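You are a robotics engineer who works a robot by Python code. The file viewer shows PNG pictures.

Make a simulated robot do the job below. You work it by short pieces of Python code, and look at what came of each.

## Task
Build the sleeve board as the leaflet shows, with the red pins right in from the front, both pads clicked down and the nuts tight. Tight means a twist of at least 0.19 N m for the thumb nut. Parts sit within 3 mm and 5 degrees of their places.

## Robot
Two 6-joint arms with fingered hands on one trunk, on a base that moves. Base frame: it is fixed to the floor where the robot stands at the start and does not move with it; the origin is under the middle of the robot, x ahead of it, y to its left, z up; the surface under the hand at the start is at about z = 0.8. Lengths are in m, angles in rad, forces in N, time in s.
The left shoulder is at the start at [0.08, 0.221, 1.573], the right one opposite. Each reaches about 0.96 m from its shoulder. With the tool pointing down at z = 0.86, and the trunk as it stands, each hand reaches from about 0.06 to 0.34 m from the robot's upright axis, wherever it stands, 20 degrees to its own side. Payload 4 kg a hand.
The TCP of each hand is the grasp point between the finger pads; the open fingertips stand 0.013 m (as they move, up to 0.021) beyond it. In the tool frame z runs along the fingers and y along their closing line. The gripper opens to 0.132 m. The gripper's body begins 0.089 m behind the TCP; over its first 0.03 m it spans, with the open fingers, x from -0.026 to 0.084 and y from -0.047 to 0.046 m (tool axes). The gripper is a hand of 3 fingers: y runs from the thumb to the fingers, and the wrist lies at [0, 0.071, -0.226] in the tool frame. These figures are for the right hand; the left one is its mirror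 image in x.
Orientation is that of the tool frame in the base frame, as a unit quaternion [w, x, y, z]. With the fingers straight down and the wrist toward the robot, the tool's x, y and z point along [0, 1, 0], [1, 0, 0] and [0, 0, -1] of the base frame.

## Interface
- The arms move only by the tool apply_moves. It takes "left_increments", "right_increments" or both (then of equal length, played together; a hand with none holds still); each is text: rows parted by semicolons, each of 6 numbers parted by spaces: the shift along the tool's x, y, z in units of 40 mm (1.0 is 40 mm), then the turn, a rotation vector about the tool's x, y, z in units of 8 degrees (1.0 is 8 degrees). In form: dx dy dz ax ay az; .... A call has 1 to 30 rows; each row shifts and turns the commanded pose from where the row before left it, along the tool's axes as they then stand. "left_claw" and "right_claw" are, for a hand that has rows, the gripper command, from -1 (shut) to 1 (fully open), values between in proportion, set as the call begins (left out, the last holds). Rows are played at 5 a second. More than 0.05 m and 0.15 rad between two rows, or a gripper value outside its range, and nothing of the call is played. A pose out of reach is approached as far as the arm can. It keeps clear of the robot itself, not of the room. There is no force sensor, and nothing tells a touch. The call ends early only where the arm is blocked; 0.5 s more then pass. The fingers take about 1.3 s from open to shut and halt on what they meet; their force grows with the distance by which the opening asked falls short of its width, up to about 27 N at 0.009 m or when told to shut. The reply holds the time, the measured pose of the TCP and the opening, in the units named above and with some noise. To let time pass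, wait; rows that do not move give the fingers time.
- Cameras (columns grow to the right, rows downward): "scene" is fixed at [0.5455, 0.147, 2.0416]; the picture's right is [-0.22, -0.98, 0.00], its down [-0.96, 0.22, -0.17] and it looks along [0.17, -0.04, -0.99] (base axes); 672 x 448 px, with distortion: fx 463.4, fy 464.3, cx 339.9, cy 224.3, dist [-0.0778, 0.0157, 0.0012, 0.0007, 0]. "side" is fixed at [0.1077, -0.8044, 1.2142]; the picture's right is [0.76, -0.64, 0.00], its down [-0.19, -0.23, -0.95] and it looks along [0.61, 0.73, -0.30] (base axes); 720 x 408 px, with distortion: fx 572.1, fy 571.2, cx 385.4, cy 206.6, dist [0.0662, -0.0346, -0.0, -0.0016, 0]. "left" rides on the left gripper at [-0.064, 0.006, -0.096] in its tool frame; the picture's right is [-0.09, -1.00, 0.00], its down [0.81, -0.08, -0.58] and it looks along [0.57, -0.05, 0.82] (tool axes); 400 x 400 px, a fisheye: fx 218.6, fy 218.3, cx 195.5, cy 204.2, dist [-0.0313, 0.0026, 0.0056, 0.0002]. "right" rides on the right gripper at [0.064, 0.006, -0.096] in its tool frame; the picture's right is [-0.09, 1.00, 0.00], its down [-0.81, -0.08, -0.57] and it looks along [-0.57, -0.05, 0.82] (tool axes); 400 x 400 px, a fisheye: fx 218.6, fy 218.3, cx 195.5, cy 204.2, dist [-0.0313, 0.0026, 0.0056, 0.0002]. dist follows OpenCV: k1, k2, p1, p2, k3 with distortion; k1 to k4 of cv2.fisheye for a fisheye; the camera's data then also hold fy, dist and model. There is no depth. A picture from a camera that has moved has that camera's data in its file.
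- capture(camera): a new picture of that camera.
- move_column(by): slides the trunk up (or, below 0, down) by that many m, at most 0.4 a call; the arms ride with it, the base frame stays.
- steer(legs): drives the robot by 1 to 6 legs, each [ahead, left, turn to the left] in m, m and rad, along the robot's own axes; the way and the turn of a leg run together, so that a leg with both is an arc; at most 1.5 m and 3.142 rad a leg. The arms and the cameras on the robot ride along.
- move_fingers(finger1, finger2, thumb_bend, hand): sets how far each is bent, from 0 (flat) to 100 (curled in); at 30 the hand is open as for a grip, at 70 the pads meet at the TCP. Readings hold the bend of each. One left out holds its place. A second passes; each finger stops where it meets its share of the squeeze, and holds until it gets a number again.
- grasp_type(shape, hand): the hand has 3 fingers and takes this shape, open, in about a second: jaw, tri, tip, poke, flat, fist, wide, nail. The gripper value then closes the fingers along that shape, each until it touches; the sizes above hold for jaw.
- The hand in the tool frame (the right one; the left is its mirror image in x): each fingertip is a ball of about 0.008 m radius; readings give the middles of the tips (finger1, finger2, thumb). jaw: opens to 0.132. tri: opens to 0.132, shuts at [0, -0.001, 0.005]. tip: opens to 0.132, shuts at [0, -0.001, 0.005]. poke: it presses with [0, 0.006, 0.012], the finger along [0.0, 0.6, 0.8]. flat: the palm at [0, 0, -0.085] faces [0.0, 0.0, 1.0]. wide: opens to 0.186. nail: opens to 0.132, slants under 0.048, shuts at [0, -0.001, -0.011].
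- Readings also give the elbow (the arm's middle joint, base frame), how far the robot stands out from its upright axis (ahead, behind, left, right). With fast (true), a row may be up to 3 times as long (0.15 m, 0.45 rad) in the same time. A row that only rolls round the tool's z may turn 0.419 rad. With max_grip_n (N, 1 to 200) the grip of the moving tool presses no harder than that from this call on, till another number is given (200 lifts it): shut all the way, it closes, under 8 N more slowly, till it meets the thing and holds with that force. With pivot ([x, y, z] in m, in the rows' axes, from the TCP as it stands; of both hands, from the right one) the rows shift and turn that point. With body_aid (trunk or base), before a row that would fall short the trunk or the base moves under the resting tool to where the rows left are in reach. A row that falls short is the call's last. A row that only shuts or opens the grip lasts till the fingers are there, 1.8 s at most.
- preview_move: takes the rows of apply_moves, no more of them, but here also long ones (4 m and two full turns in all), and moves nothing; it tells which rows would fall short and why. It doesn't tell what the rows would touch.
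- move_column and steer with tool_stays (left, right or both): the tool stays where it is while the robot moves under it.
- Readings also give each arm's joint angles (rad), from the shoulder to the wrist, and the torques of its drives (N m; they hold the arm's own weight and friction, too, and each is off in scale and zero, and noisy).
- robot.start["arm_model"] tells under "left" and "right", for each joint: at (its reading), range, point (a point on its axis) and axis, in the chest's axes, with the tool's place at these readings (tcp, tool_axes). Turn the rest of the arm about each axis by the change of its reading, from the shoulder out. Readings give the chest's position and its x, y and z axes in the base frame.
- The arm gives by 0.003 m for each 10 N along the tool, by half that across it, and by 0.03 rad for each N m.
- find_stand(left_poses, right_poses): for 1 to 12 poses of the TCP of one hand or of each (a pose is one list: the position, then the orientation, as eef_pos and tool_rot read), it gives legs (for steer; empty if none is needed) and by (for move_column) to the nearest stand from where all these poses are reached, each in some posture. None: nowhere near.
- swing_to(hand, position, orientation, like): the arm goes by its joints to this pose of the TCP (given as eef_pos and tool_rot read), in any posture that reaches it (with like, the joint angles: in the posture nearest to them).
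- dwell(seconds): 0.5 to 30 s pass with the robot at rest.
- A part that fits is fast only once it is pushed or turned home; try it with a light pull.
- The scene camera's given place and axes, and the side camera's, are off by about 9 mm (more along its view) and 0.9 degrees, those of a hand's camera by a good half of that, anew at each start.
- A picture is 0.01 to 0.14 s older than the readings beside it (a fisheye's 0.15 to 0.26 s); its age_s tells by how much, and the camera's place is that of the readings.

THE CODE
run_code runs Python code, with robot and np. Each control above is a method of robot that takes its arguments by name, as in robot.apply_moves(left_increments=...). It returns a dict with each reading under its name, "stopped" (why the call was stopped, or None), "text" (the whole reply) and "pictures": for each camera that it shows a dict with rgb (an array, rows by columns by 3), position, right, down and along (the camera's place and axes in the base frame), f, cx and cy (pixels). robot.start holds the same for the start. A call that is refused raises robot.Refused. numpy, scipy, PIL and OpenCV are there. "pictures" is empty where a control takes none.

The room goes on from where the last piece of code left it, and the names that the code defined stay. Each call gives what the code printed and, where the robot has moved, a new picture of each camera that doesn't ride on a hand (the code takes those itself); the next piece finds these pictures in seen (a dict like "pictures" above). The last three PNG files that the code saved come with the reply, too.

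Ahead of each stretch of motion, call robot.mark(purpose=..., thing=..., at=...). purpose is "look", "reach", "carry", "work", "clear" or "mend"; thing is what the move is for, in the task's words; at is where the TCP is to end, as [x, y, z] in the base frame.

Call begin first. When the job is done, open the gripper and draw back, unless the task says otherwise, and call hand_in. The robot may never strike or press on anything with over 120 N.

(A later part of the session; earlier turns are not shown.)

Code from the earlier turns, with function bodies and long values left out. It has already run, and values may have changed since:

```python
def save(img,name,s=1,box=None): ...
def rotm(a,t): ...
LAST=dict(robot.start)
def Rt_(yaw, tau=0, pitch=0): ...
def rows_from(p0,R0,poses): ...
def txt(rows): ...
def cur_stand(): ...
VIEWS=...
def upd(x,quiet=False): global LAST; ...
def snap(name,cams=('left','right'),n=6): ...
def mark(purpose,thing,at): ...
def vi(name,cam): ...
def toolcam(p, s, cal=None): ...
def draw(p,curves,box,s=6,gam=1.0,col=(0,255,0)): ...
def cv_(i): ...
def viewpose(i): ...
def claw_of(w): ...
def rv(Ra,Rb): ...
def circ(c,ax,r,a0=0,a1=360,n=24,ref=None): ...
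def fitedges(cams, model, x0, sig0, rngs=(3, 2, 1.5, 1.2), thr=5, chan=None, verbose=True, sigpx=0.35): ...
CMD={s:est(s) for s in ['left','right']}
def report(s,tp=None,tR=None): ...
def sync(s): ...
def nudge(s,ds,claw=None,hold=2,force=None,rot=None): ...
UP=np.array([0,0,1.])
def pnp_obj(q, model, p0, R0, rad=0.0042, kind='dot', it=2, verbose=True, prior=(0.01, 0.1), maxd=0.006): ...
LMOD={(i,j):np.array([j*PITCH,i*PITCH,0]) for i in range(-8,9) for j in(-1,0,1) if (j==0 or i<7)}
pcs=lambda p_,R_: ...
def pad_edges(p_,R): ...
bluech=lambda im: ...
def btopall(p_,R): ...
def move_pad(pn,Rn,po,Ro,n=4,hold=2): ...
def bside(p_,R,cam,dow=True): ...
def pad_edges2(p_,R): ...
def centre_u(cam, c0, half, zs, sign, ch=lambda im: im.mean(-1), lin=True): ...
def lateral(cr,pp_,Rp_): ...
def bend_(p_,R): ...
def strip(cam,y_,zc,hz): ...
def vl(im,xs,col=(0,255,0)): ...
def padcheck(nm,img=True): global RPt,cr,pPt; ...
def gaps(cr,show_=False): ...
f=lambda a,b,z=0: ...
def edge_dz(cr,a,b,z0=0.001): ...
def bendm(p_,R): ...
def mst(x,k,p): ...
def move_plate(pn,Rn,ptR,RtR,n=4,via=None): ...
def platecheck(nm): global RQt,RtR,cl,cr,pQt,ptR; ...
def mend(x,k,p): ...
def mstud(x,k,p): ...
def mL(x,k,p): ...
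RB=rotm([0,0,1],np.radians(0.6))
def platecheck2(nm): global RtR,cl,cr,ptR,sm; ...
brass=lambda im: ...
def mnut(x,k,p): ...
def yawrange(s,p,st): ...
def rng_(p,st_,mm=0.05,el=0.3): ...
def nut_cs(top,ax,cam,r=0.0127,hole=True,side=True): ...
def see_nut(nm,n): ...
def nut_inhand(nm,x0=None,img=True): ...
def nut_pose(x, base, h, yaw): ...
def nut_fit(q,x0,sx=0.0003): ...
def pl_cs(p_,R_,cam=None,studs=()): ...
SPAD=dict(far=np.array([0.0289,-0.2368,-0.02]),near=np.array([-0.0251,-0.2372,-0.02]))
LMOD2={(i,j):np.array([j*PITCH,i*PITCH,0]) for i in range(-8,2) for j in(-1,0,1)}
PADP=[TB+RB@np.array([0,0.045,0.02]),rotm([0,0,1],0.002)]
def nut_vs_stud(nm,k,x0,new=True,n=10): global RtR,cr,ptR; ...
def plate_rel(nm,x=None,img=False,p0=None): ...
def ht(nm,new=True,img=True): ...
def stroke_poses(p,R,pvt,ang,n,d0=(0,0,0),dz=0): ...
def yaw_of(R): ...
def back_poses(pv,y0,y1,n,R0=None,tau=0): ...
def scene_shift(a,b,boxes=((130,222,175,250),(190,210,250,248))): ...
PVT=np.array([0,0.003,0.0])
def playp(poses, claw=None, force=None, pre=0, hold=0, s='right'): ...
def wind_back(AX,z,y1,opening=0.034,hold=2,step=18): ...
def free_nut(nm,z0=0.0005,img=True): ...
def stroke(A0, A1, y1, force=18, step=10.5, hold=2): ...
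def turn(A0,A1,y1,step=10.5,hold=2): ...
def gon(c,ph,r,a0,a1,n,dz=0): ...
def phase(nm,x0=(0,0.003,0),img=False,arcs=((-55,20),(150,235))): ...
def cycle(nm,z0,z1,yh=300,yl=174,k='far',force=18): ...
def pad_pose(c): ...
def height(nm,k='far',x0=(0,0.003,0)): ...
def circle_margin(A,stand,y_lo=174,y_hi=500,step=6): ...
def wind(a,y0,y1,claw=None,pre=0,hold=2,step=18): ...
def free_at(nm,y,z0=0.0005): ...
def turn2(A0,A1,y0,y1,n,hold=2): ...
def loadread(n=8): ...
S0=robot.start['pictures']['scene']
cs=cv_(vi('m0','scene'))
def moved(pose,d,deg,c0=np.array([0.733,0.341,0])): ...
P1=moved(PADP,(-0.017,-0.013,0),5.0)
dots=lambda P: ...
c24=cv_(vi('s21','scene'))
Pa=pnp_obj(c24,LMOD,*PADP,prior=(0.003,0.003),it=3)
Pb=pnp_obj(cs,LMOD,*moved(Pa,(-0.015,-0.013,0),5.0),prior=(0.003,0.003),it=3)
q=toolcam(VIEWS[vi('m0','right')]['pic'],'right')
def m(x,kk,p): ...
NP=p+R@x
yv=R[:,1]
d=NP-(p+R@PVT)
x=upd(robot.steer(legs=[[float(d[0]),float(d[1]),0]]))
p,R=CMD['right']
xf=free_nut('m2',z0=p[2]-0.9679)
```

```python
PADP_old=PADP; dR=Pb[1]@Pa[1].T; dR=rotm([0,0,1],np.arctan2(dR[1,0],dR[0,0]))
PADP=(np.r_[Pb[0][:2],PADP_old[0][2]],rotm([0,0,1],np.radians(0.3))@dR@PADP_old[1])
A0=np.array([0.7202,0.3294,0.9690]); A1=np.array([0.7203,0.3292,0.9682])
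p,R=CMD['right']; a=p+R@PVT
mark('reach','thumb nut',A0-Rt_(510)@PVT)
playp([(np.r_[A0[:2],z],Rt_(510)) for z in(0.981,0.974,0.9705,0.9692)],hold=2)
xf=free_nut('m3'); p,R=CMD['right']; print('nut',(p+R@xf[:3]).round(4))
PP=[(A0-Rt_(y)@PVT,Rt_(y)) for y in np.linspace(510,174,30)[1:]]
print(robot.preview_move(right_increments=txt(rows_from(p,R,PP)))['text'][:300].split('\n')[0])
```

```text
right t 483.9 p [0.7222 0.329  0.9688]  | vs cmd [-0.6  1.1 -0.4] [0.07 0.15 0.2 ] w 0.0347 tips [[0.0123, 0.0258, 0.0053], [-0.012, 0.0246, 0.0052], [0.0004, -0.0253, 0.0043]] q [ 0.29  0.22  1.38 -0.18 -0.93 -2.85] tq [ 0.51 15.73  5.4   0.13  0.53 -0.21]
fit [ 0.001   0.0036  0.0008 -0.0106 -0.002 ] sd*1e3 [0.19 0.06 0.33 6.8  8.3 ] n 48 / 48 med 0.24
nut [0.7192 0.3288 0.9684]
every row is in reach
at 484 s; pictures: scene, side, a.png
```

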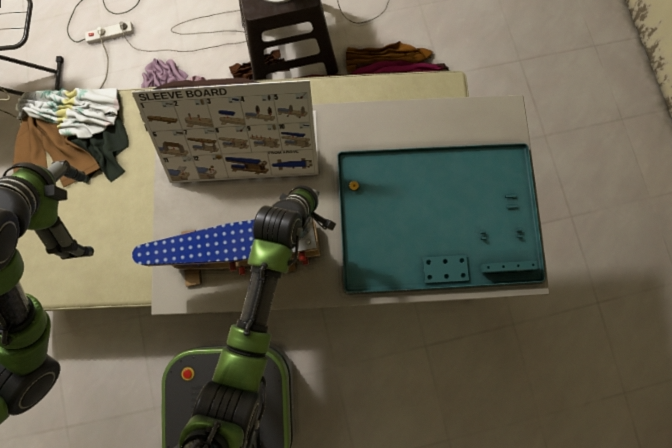

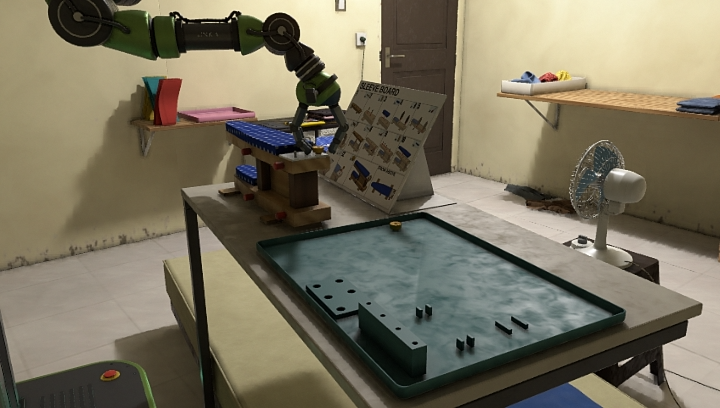

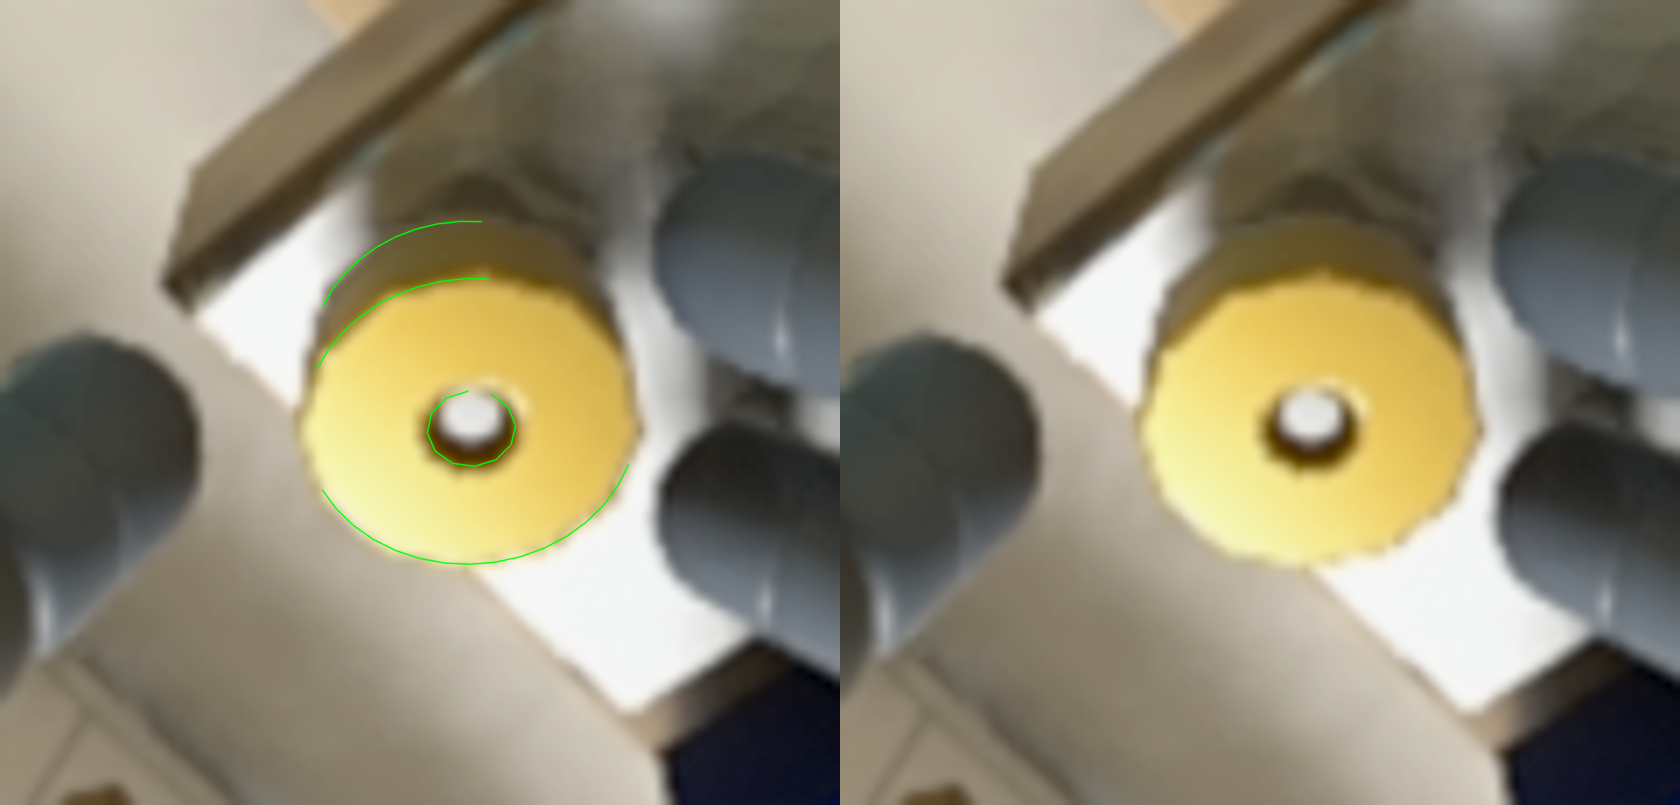

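```python
snap('m3s',('side',),n=12)
RB_old=RB; RB=dR@rotm([0,0,1],np.radians(0.3))@RB_old
SMn=PADP[0]+PADP[1]@(0.5*(SPAD['far']+SPAD['near'])); print(SMn)
i=vi('m3','right'); c=cv_(i); pt,Rtl=viewpose(i)
save(draw(c,pcs(SMn+UP*0.004,RB),(120,40,360,280),6,0.7),'a.png')
save(np.vstack([draw(VIEWS[vi(n_,'side')]['pic'],[],(290,125,345,165),22,0.6) for n_ in('m0','m3s')]),'b.png')
```

```text
[0.6917 0.3258 0.9507]
at 484 s; pictures: a.png, b.png
```

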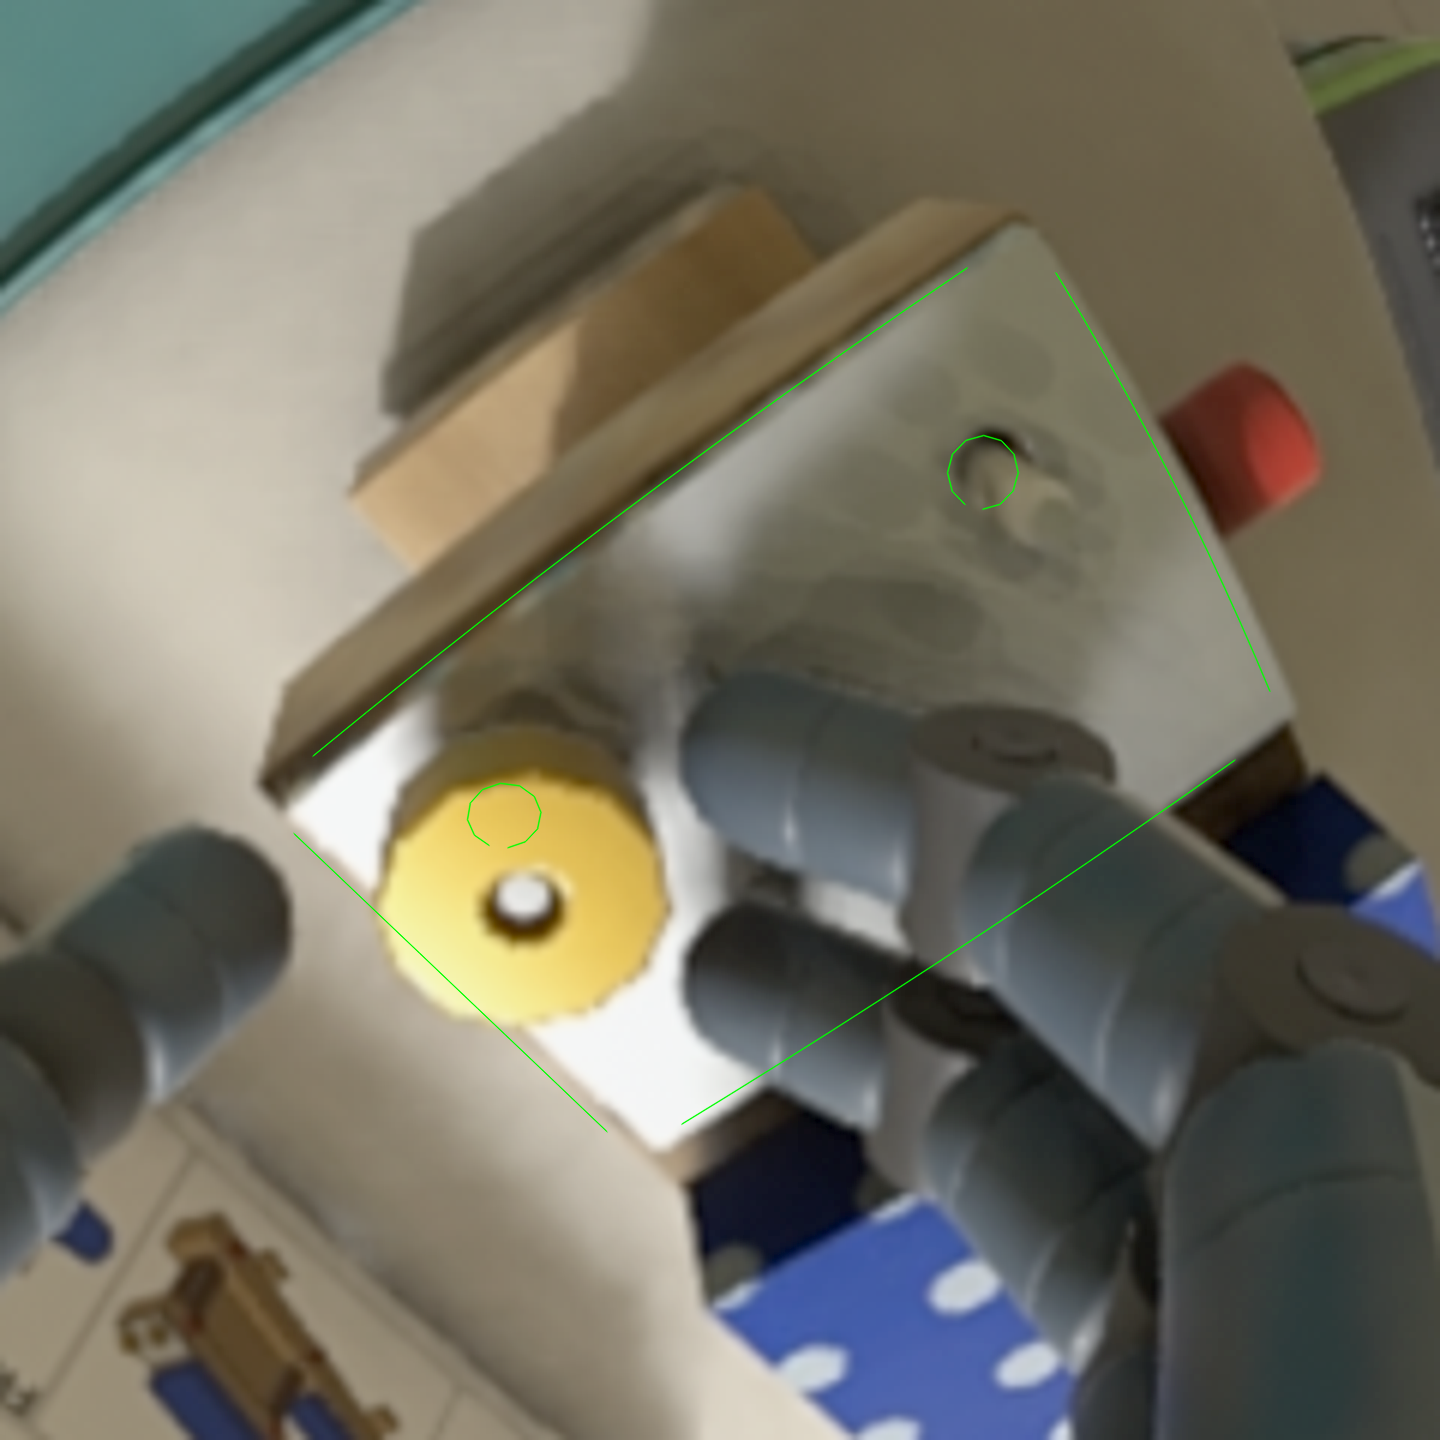

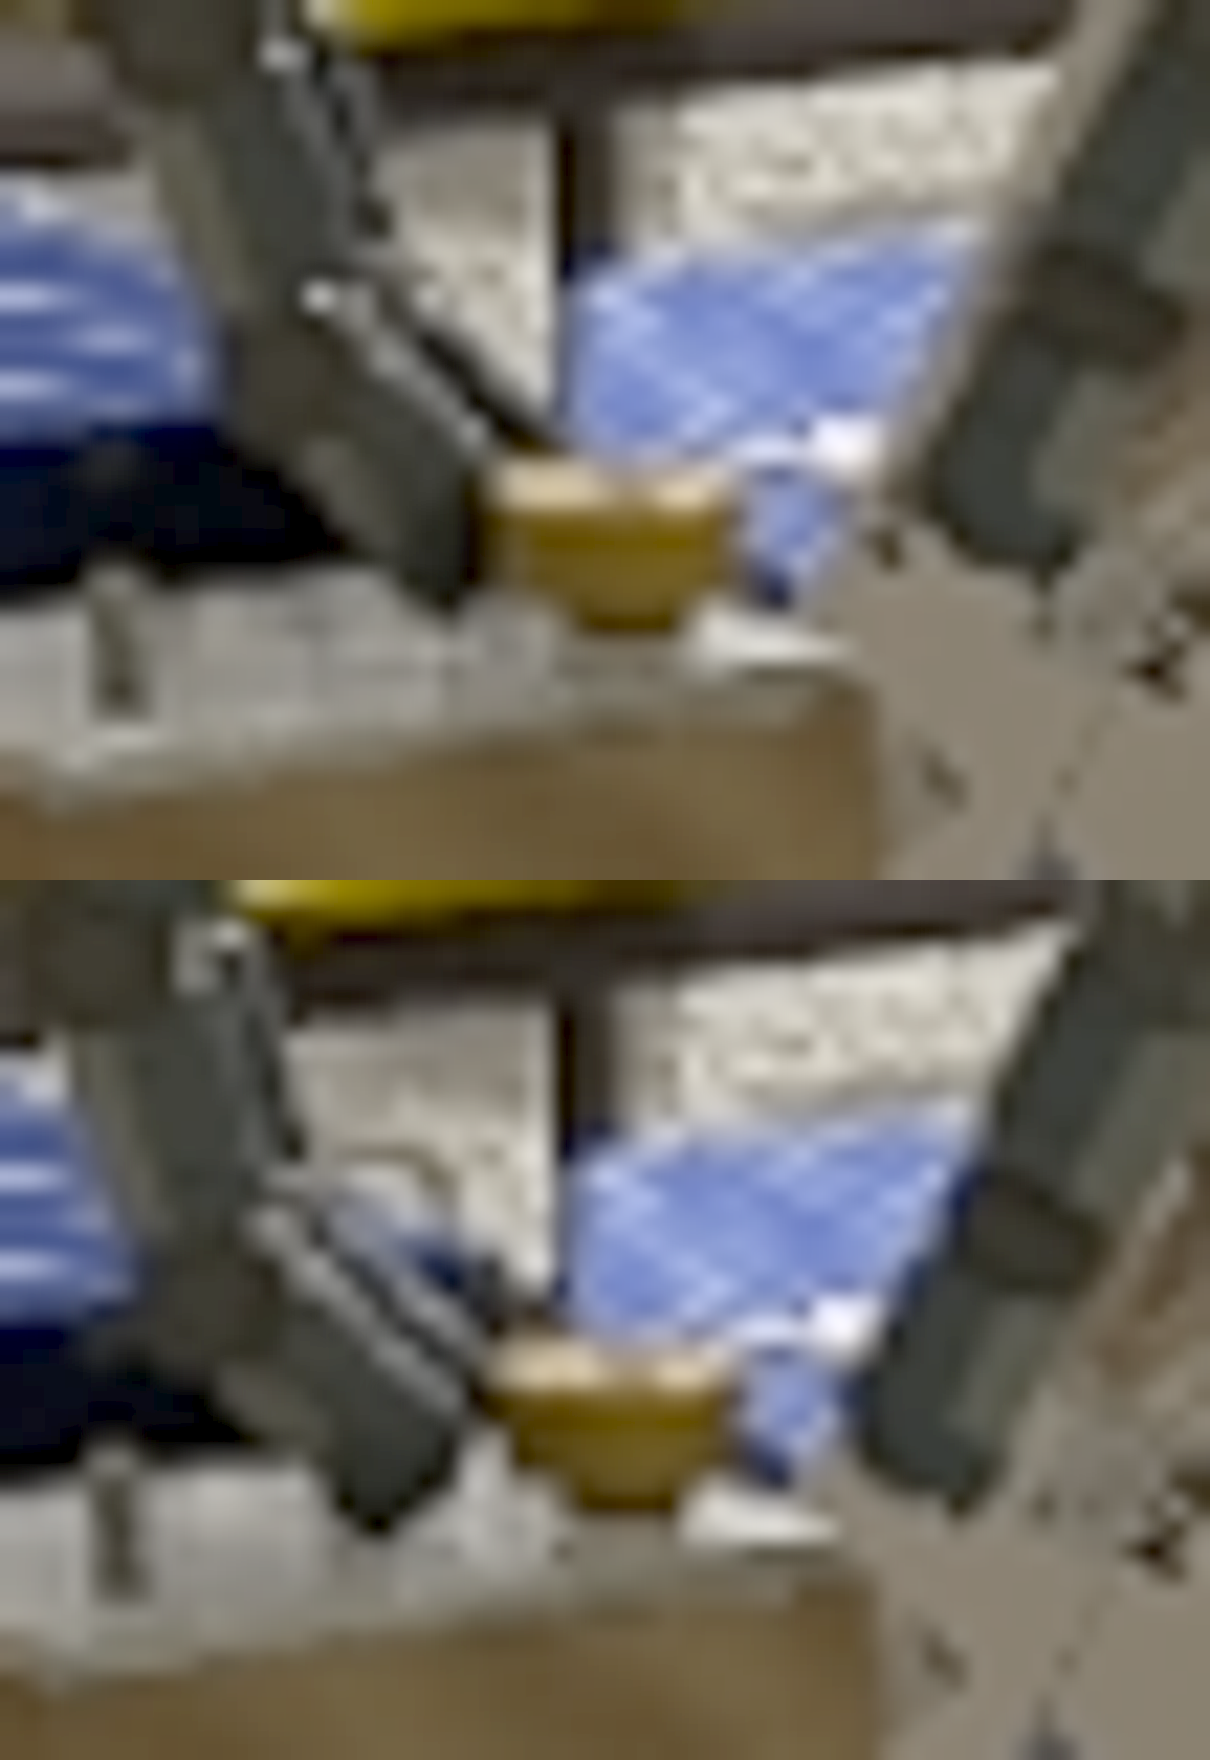

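```python
A0=np.array([0.7191,0.3283,0.9700]); A1=np.array([0.7195,0.3286,0.9690])
mark('work','thumb nut',A1-Rt_(280)@PVT)
playp([(A0,Rt_(510))],claw=claw_of(0.006),force=18,hold=2)
snap('n27a',('right',),n=6)
turn2(A0,A1,510,280,21,hold=1)
snap('n27b',('right',),n=8)
save(np.hstack([phase('n27'+e)[1] for e in 'ab']),'b.png')
BX=((135,240,180,268),(190,222,235,255),(180,268,210,292))
snap('s27',('scene',),n=8); scene_shift('m0','s27',boxes=BX)
```

```text
right t 485.0 p [0.7208 0.3275 0.9695]  | vs cmd [-0.9  0.7 -0.5] [-0.03  0.26  0.21] w 0.0193 tips [[0.0123, 0.0155, 0.0037], [-0.0125, 0.0153, 0.0042], [-0.0006, -0.0152, 0.0027]] q [ 0.29  0.22  1.39 -0.18 -0.93 -2.86] tq [-0.51 16.52  6.68  0.29  0.5  -0.07]
right t 490.0 p [0.7183 0.3308 0.9694]  | vs cmd [-0.6 -0.7  0.4] [0.04 0.14 0.01] w 0.0182 tips [[0.0124, 0.0149, 0.0036], [-0.0125, 0.0153, 0.0042], [-0.0006, -0.0152, 0.0027]] q [ 0.42  0.55  0.89  0.58 -1.83  1.01] tq [-0.24 21.51  6.09  1.2  -0.42 -0.15]
n27a centre [-1.   3.1 -0.8] phase 6.7 amp 0.15 rms 0.08
n27b centre [-0.6  3.3 -0.6] phase 6.5 amp 0.17 rms 0.08
shift px [-0.25 -0.31] cc 0.994
shift px [-0.31 -0.21] cc 0.997
shift px [ 0.01 -0.03] cc 1.000
at 490 s; pictures: scene, side, b.png
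```

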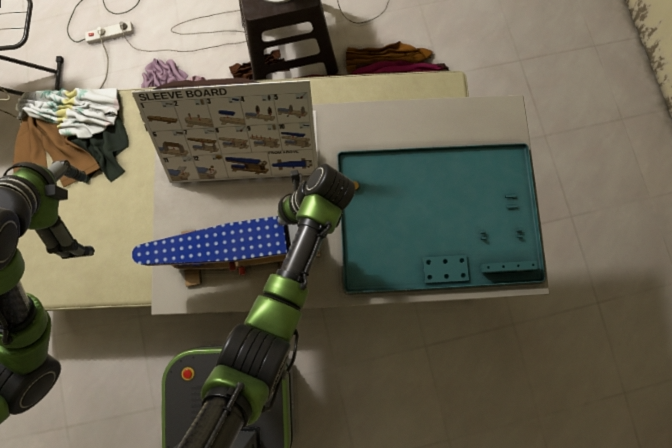

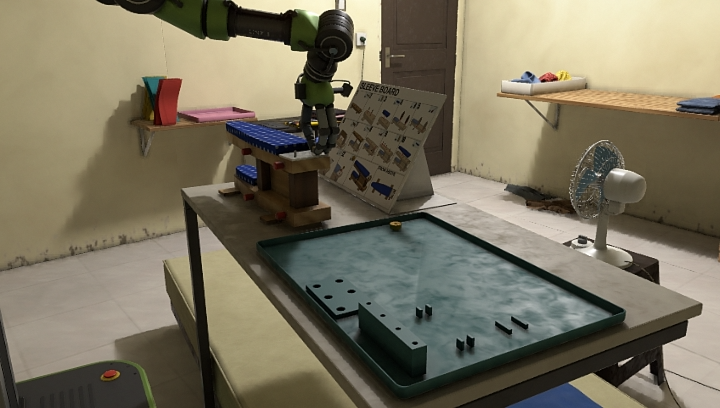

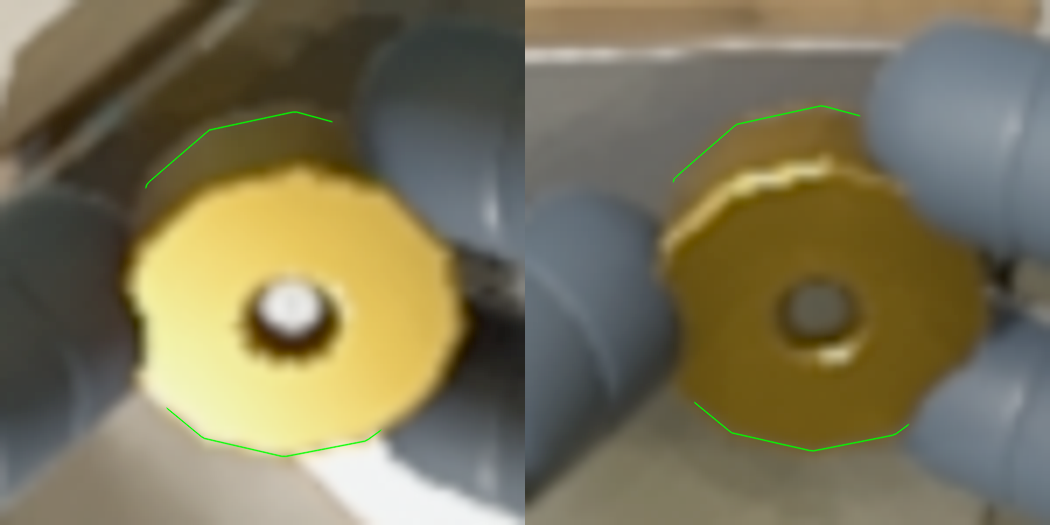

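```python
A2=np.array([0.7195,0.3282,0.9688])
mark('work','thumb nut',A2-Rt_(210)@PVT)
turn2(A1,A2,280,210,8,hold=1)
snap('n28',('right',),n=8)
save(np.hstack([phase(e)[1] for e in('n27b','n28')]),'b.png')
snap('s28',('scene',),n=8); scene_shift('m0','s28',boxes=BX)
```

```text
right t 493.2 p [0.7204 0.3303 0.9714]  | vs cmd [-1.7  0.6  2.6] [-0.09  0.06 -0.02] w 0.0181 tips [[0.0124, 0.0149, 0.0036], [-0.0125, 0.0153, 0.0042], [-0.0006, -0.0152, 0.0027]] q [ 0.42  0.28  1.3   0.59 -1.2   2.08] tq [-0.42 18.59  7.73  0.87  0.55 -0.06]
n27b centre [-0.6  3.3 -0.6] phase 6.5 amp 0.17 rms 0.08
n28 centre [-1.1  3.1  0.3] phase 6.5 amp 0.12 rms 0.09
shift px [-0.08 -0.32] cc 0.994
shift px [-0.3  -0.28] cc 0.996
shift px [ 0.02 -0.02] cc 0.999
at 493 s; pictures: scene, side, b.png
```

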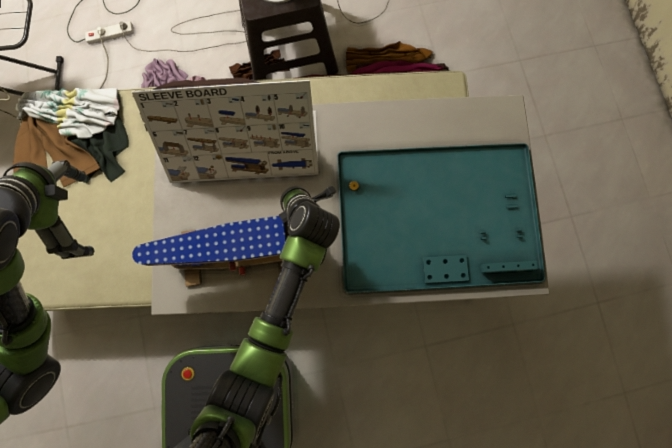

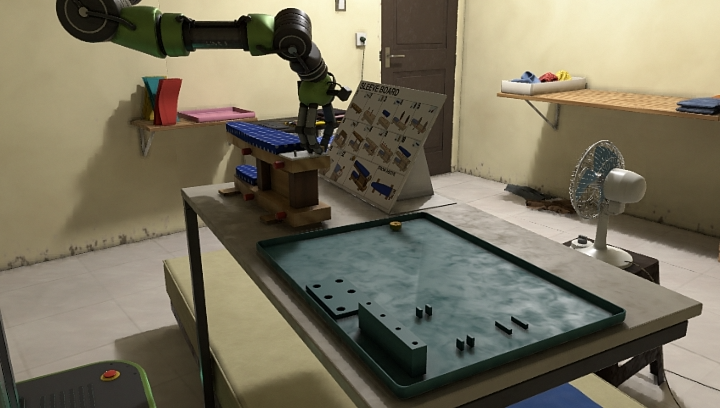

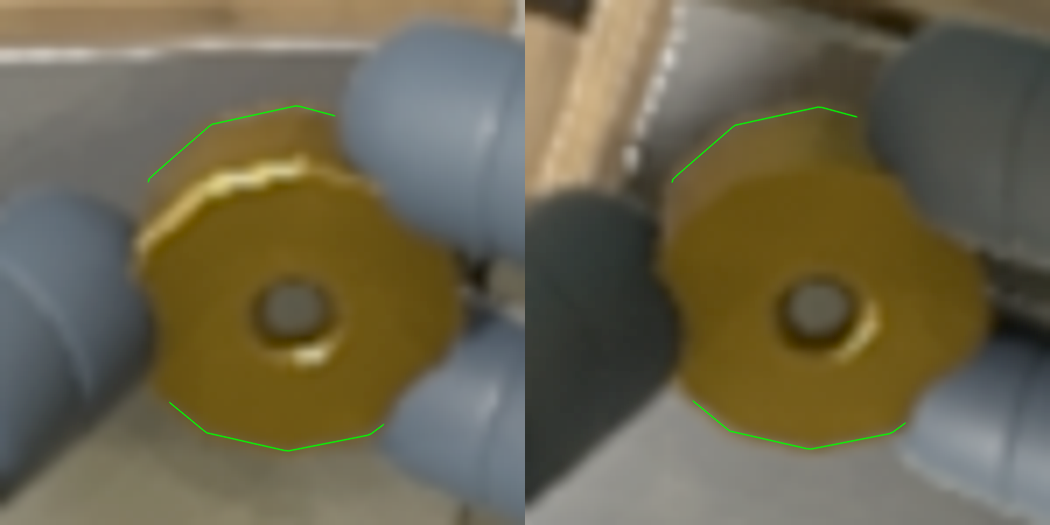

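```python
mark('work','thumb nut',A2-Rt_(174)@PVT)
turn2(A2,A2,210,174,4,hold=2)
snap('n29',('right','side'),n=10)
save(np.hstack([phase(e)[1] for e in('n24','n28','n29')]),'b.png'); height('n29')
snap('s29',('scene',),n=8); scene_shift('m0','s29',boxes=BX)
save(np.vstack([draw(VIEWS[vi(n_,'side')]['pic'],[],(290,125,345,165),22,0.6) for n_ in('m3s','n29')]),'a.png')
```

```text
right t 494.5 p [0.7224 0.3282 0.9712]  | vs cmd [-0.1  0.3  2.4] [ 0.3   0.08 -0.11] w 0.0181 tips [[0.0124, 0.0149, 0.0036], [-0.0125, 0.0153, 0.0042], [-0.0006, -0.0152, 0.0027]] q [ 0.35  0.22  1.39  0.2  -0.94  2.83] tq [-0.53 17.6   7.95  0.48  1.01  0.  ]
n24 centre [-0.8  2.7  0.2] phase 11.4 amp 0.16 rms 0.08
n28 centre [-1.1  3.1  0.3] phase 6.5 amp 0.12 rms 0.09
n29 centre [-1.1  3.2  0.3] phase 5.5 amp 0.16 rms 0.07
n29 n 16 top - stud foot [ 0.28  1.98 15.03] on the axis: underside over plate -0.59
shift px [ 0.05 -0.36] cc 0.994
shift px [-0.22 -0.36] cc 0.996
shift px [ 0.03 -0.05] cc 0.999
at 494 s; pictures: scene, side, b.png, a.png
```

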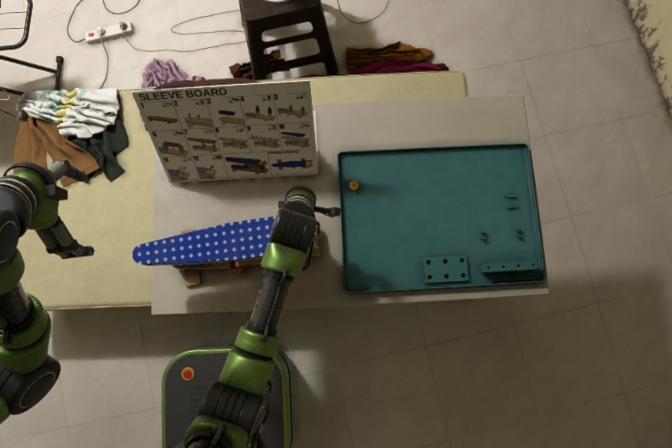

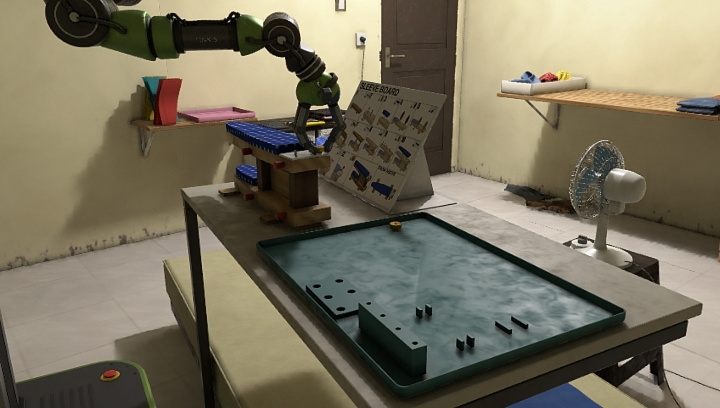

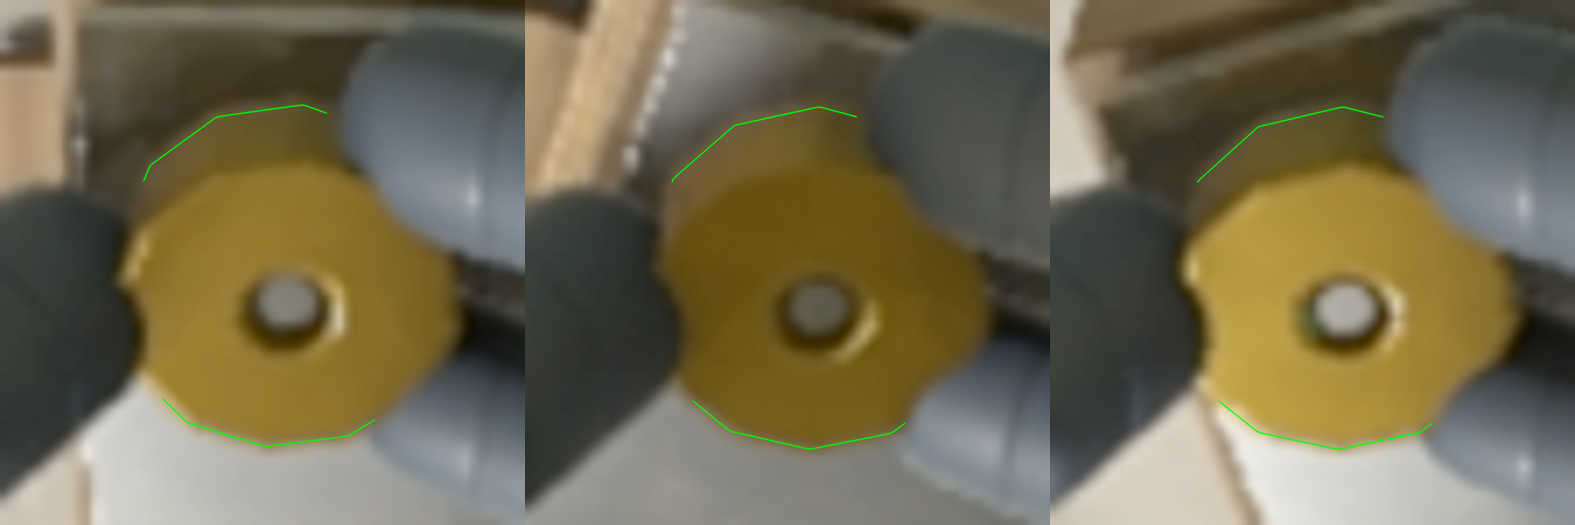

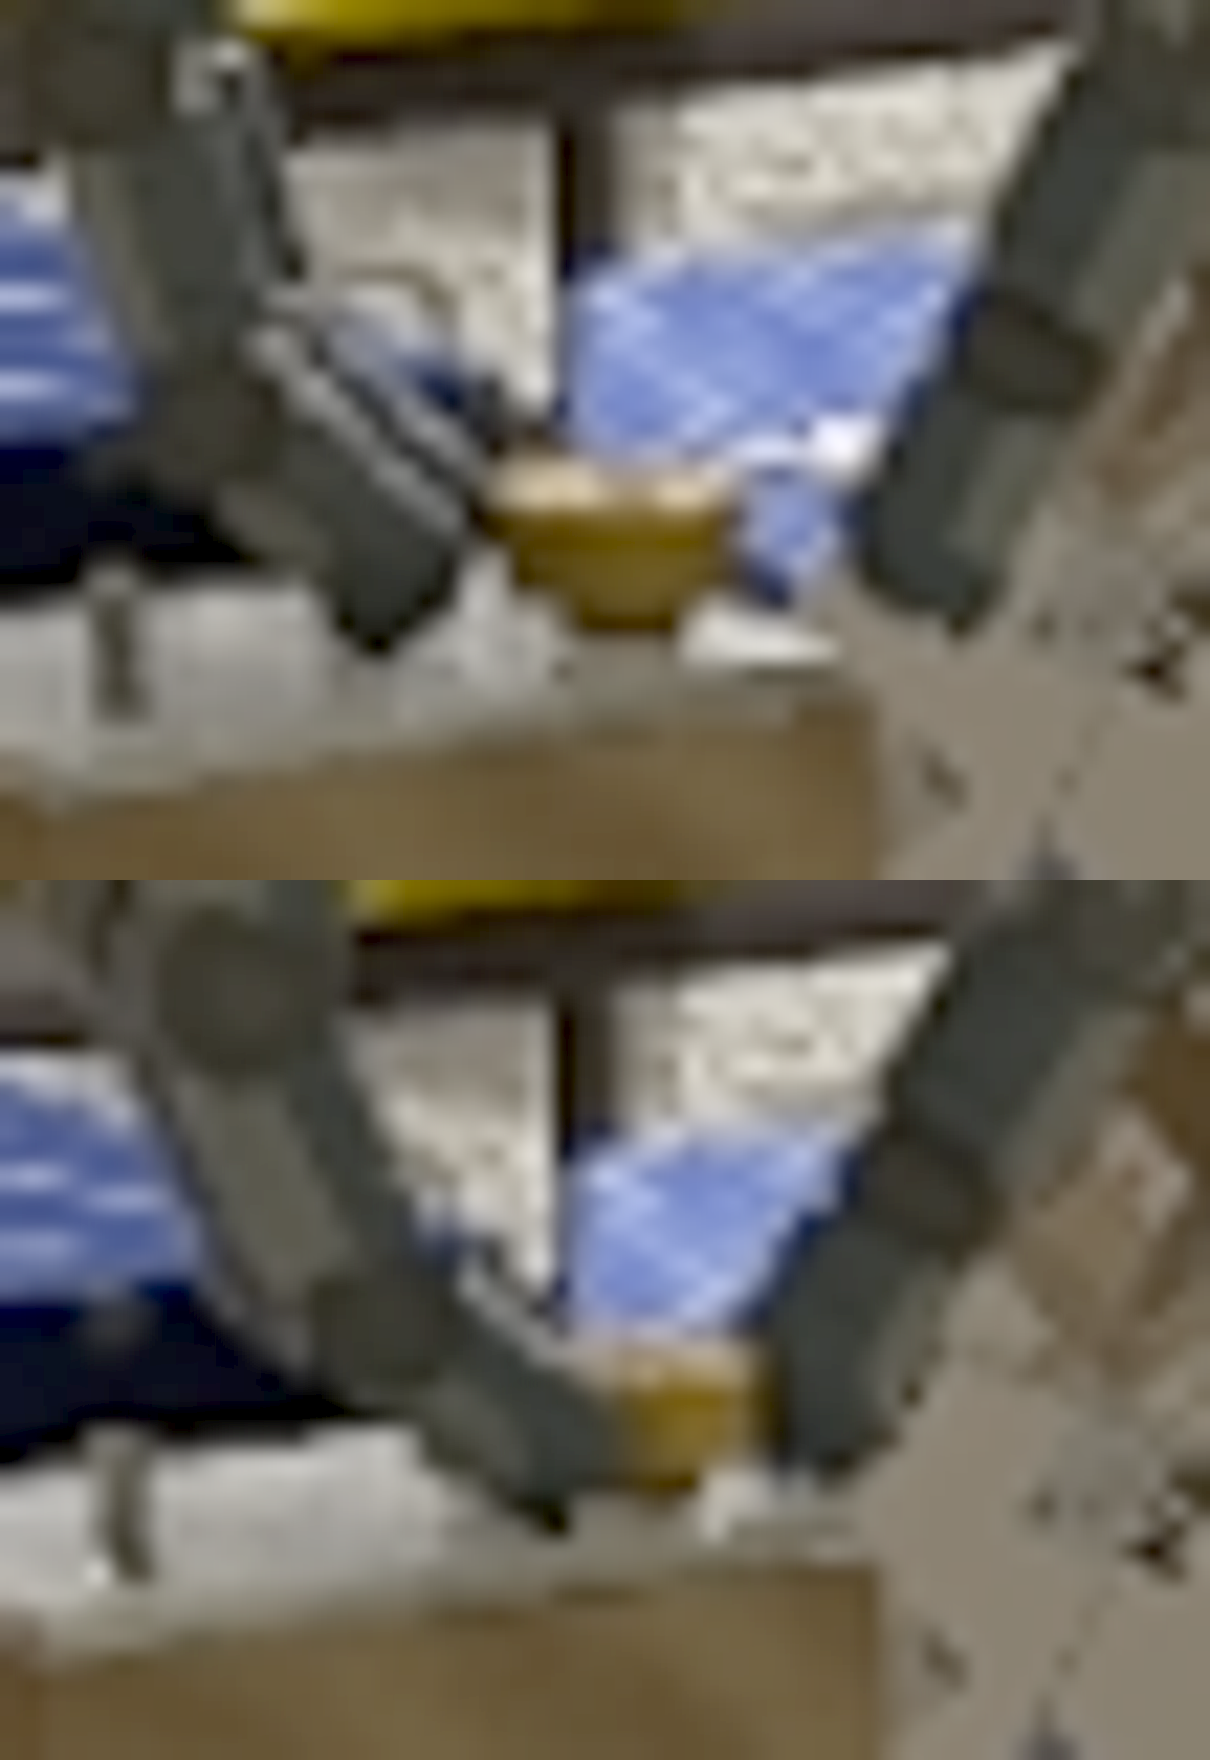

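```python
def wind_high(a,y0,y1,opening=0.036,lift=0.008,step=18,hold=2):
    a=np.array(a,float); h=a+UP*lift; n=int(np.ceil((y1-y0-12)/step))
    PP=[(a+UP*lift*0.6,Rt_(y0+1)),(h,Rt_(y0+6))]+[(h,Rt_(y0+6+(y1-y0-12)*j/n)) for j in range(1,n+1)]+[(a+UP*lift*0.6,Rt_(y1-1)),(a+UP*lift*0.15,Rt_(y1)),(a,Rt_(y1))]
    mark('reach','thumb nut',a-Rt_(y1)@PVT)
    return playp(PP,claw=claw_of(opening),pre=1,hold=hold)
wind_high((0.7193,0.3283,0.9712),174,510)
xf=free_nut('n30',z0=0.003); p,R=CMD['right']; print('nut',(p+R@xf[:3]).round(4)); save(phase('n30',x0=xf[:3])[1],'b.png')
snap('s30',('scene','side'),n=8); scene_shift('m0','s30',boxes=BX)
save(np.vstack([draw(VIEWS[vi(n_,'side')]['pic'],[],(290,125,345,165),22,0.6) for n_ in('m3s','s30')]),'c.png')
```

```text
right hand would fall short: row 11, 12, 13, 14 (row 11: joint 5 at its end (1 is at the shoulder); short by 0.002 m and 0.209 rad; another posture of the arm reaches the last pose; with body_aid the robot looks for a place from which the rows are in reach)
right fingertips at the last pose, as now bent (base frame): [[0.748, 0.197, 0.968], [0.763, 0.216, 0.968], [0.778, 0.187, 0.969]]
Traceback (most recent call last):
  File "code306", line 6, in <module>
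    wind_high((0.7193,0.3283,0.9712),174,510)
    ~~~~~~~~~^^^^^^^^^^^^^^^^^^^^^^^^^^^^^^^^
  File "code306", line 5, in wind_high
    return playp(PP,claw=claw_of(opening),pre=1,hold=hold)
  File "code278", line 8, in playp
    if 'every row is in reach' not in x['text']: print(x['text']); raise Exception('not in reach')
                                                                   ^^^^^^^^^^^^^^^^^^^^^^^^^^^^^^^
Exception: not in reach
at 494 s; pictures: scene, side
```

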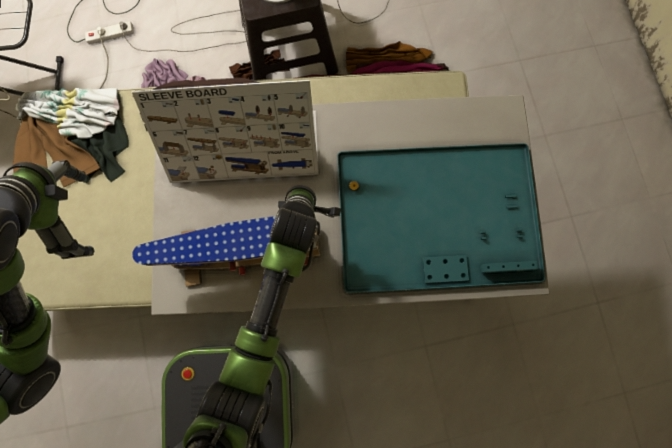

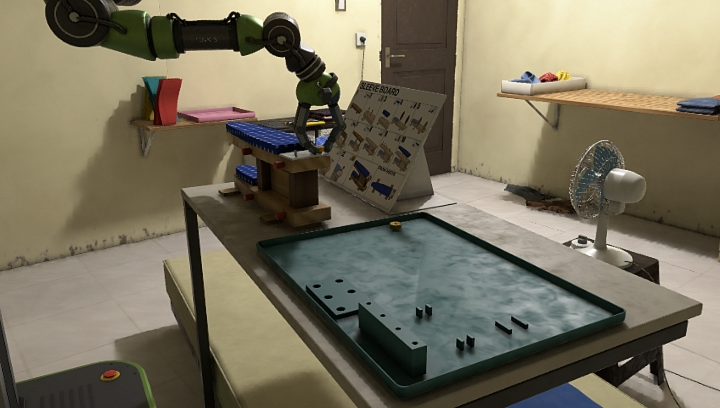

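```python
def high_poses(a,y0,y1,h,step=18):
    a=np.array(a,float); h=np.array(h,float); n=int(np.ceil((y1-y0-12)/step))
    return [(h,Rt_(y0+1)),(h,Rt_(y0+6))]+[(h,Rt_(y0+6+(y1-y0-12)*j/n)) for j in range(1,n+1)]+[(0.5*(a+h),Rt_(y1-1)),(a,Rt_(y1))]
def pv_ok(PP):
    p,R=CMD['right']; rows=rows_from(p+R@PVT,R,PP)
    return robot.preview_move(right_increments=txt(rows),pivot=[float(v) for v in PVT])['text'].split('\n')[0][:120]
a=np.array([0.7193,0.3283,0.9712]); od=np.array([0.94,-0.34,0])
for o_,z in((0,0.974),(0,0.975),(0.002,0.975),(0.002,0.977),(0.003,0.977),(0.003,0.979)):
    h=a+od*o_; h[2]=z; o=circle_margin(h,cur_stand(),174,510); Q=np.array([q for y,q in o if q is not None])
    print(o_,z,'j6 %.3f'%Q[:,4].min(),pv_ok(high_poses(a,174,510,h)))
```

```text
0 0.974 j6 -1.992 right hand would fall short: row 11, 12 (row 11: joint 5 at its end (1 is at the shoulder); short by 0.002 m and 0.157 r
0 0.975 j6 -1.998 right hand would fall short: row 10, 11, 12 (row 10: joint 5 at its end (1 is at the shoulder); short by 0.002 m and 0.0
0.002 0.975 j6 -1.985 every row is in reach
0.002 0.977 j6 -1.997 right hand would fall short: row 10, 11, 12 (row 10: joint 5 at its end (1 is at the shoulder); short by 0.002 m and 0.0
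0.003 0.977 j6 -1.990 right hand would fall short: row 11, 12 (row 11: joint 5 at its end (1 is at the shoulder); short by 0.003 m and 0.052 r
0.003 0.979 j6 -2.002 right hand would fall short: row 10, 11, 12 (row 10: joint 5 at its end (1 is at the shoulder); short by 0.002 m and 0.1
at 494 s; pictures: scene, side
```

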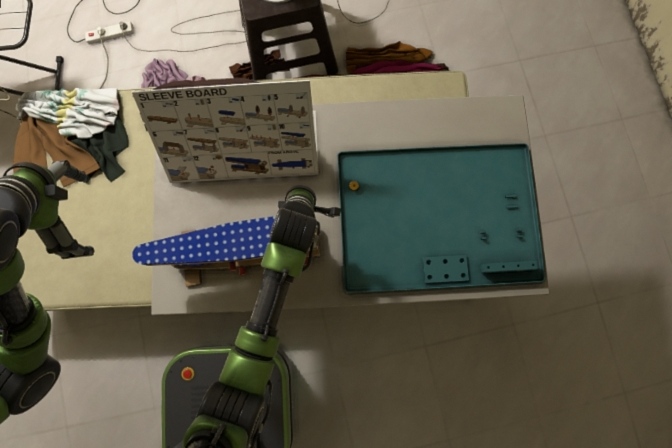

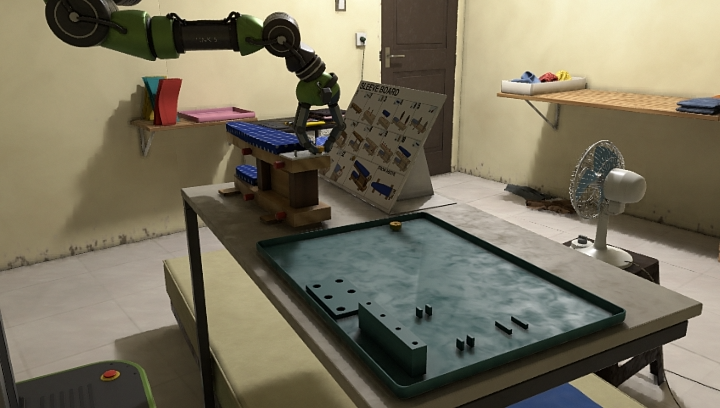

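```python
h=a+od*0.003; h[2]=0.975
mark('reach','thumb nut',a-Rt_(510)@PVT)
playp(high_poses(a,174,510,h),claw=claw_of(0.038),pre=1,hold=2)
xf=free_nut('n30',z0=0.003); p,R=CMD['right']; print('nut',(p+R@xf[:3]).round(4)); save(phase('n30',x0=xf[:3])[1],'b.png')
snap('s30',('scene','side'),n=8); scene_shift('m0','s30',boxes=BX)
save(np.vstack([draw(VIEWS[vi(n_,'side')]['pic'],[],(290,125,345,165),22,0.6) for n_ in('m3s','s30')]),'c.png')
```

```text
right t 501.1 p [0.7208 0.3265 0.9731]  | vs cmd [-1.1 -0.3  1.9] [-0.05 -0.15 -0.11] w 0.0382 tips [[0.0121, 0.0268, 0.0047], [-0.0124, 0.0271, 0.0052], [0.0002, -0.0282, 0.0042]] q [ 0.29  0.22  1.4  -0.19 -0.94 -2.85] tq [-0.64 16.63  6.33  0.14  0.66 -0.04]
fit [-0.001   0.0037  0.0058 -0.0081 -0.0028] sd*1e3 [0.21 0.07 0.36 7.   8.33] n 48 / 48 med 0.18
nut [0.7192 0.3295 0.9654]
n30 centre [-1.2  3.8  5.8] phase 10.8 amp 0.09 rms 0.13
shift px [-0.06 -0.71] cc 0.994
shift px [ 0.01 -0.47] cc 0.996
shift px [ 0.02 -0.02] cc 1.000
at 501 s; pictures: scene, side, a.png, b.png, c.png
```

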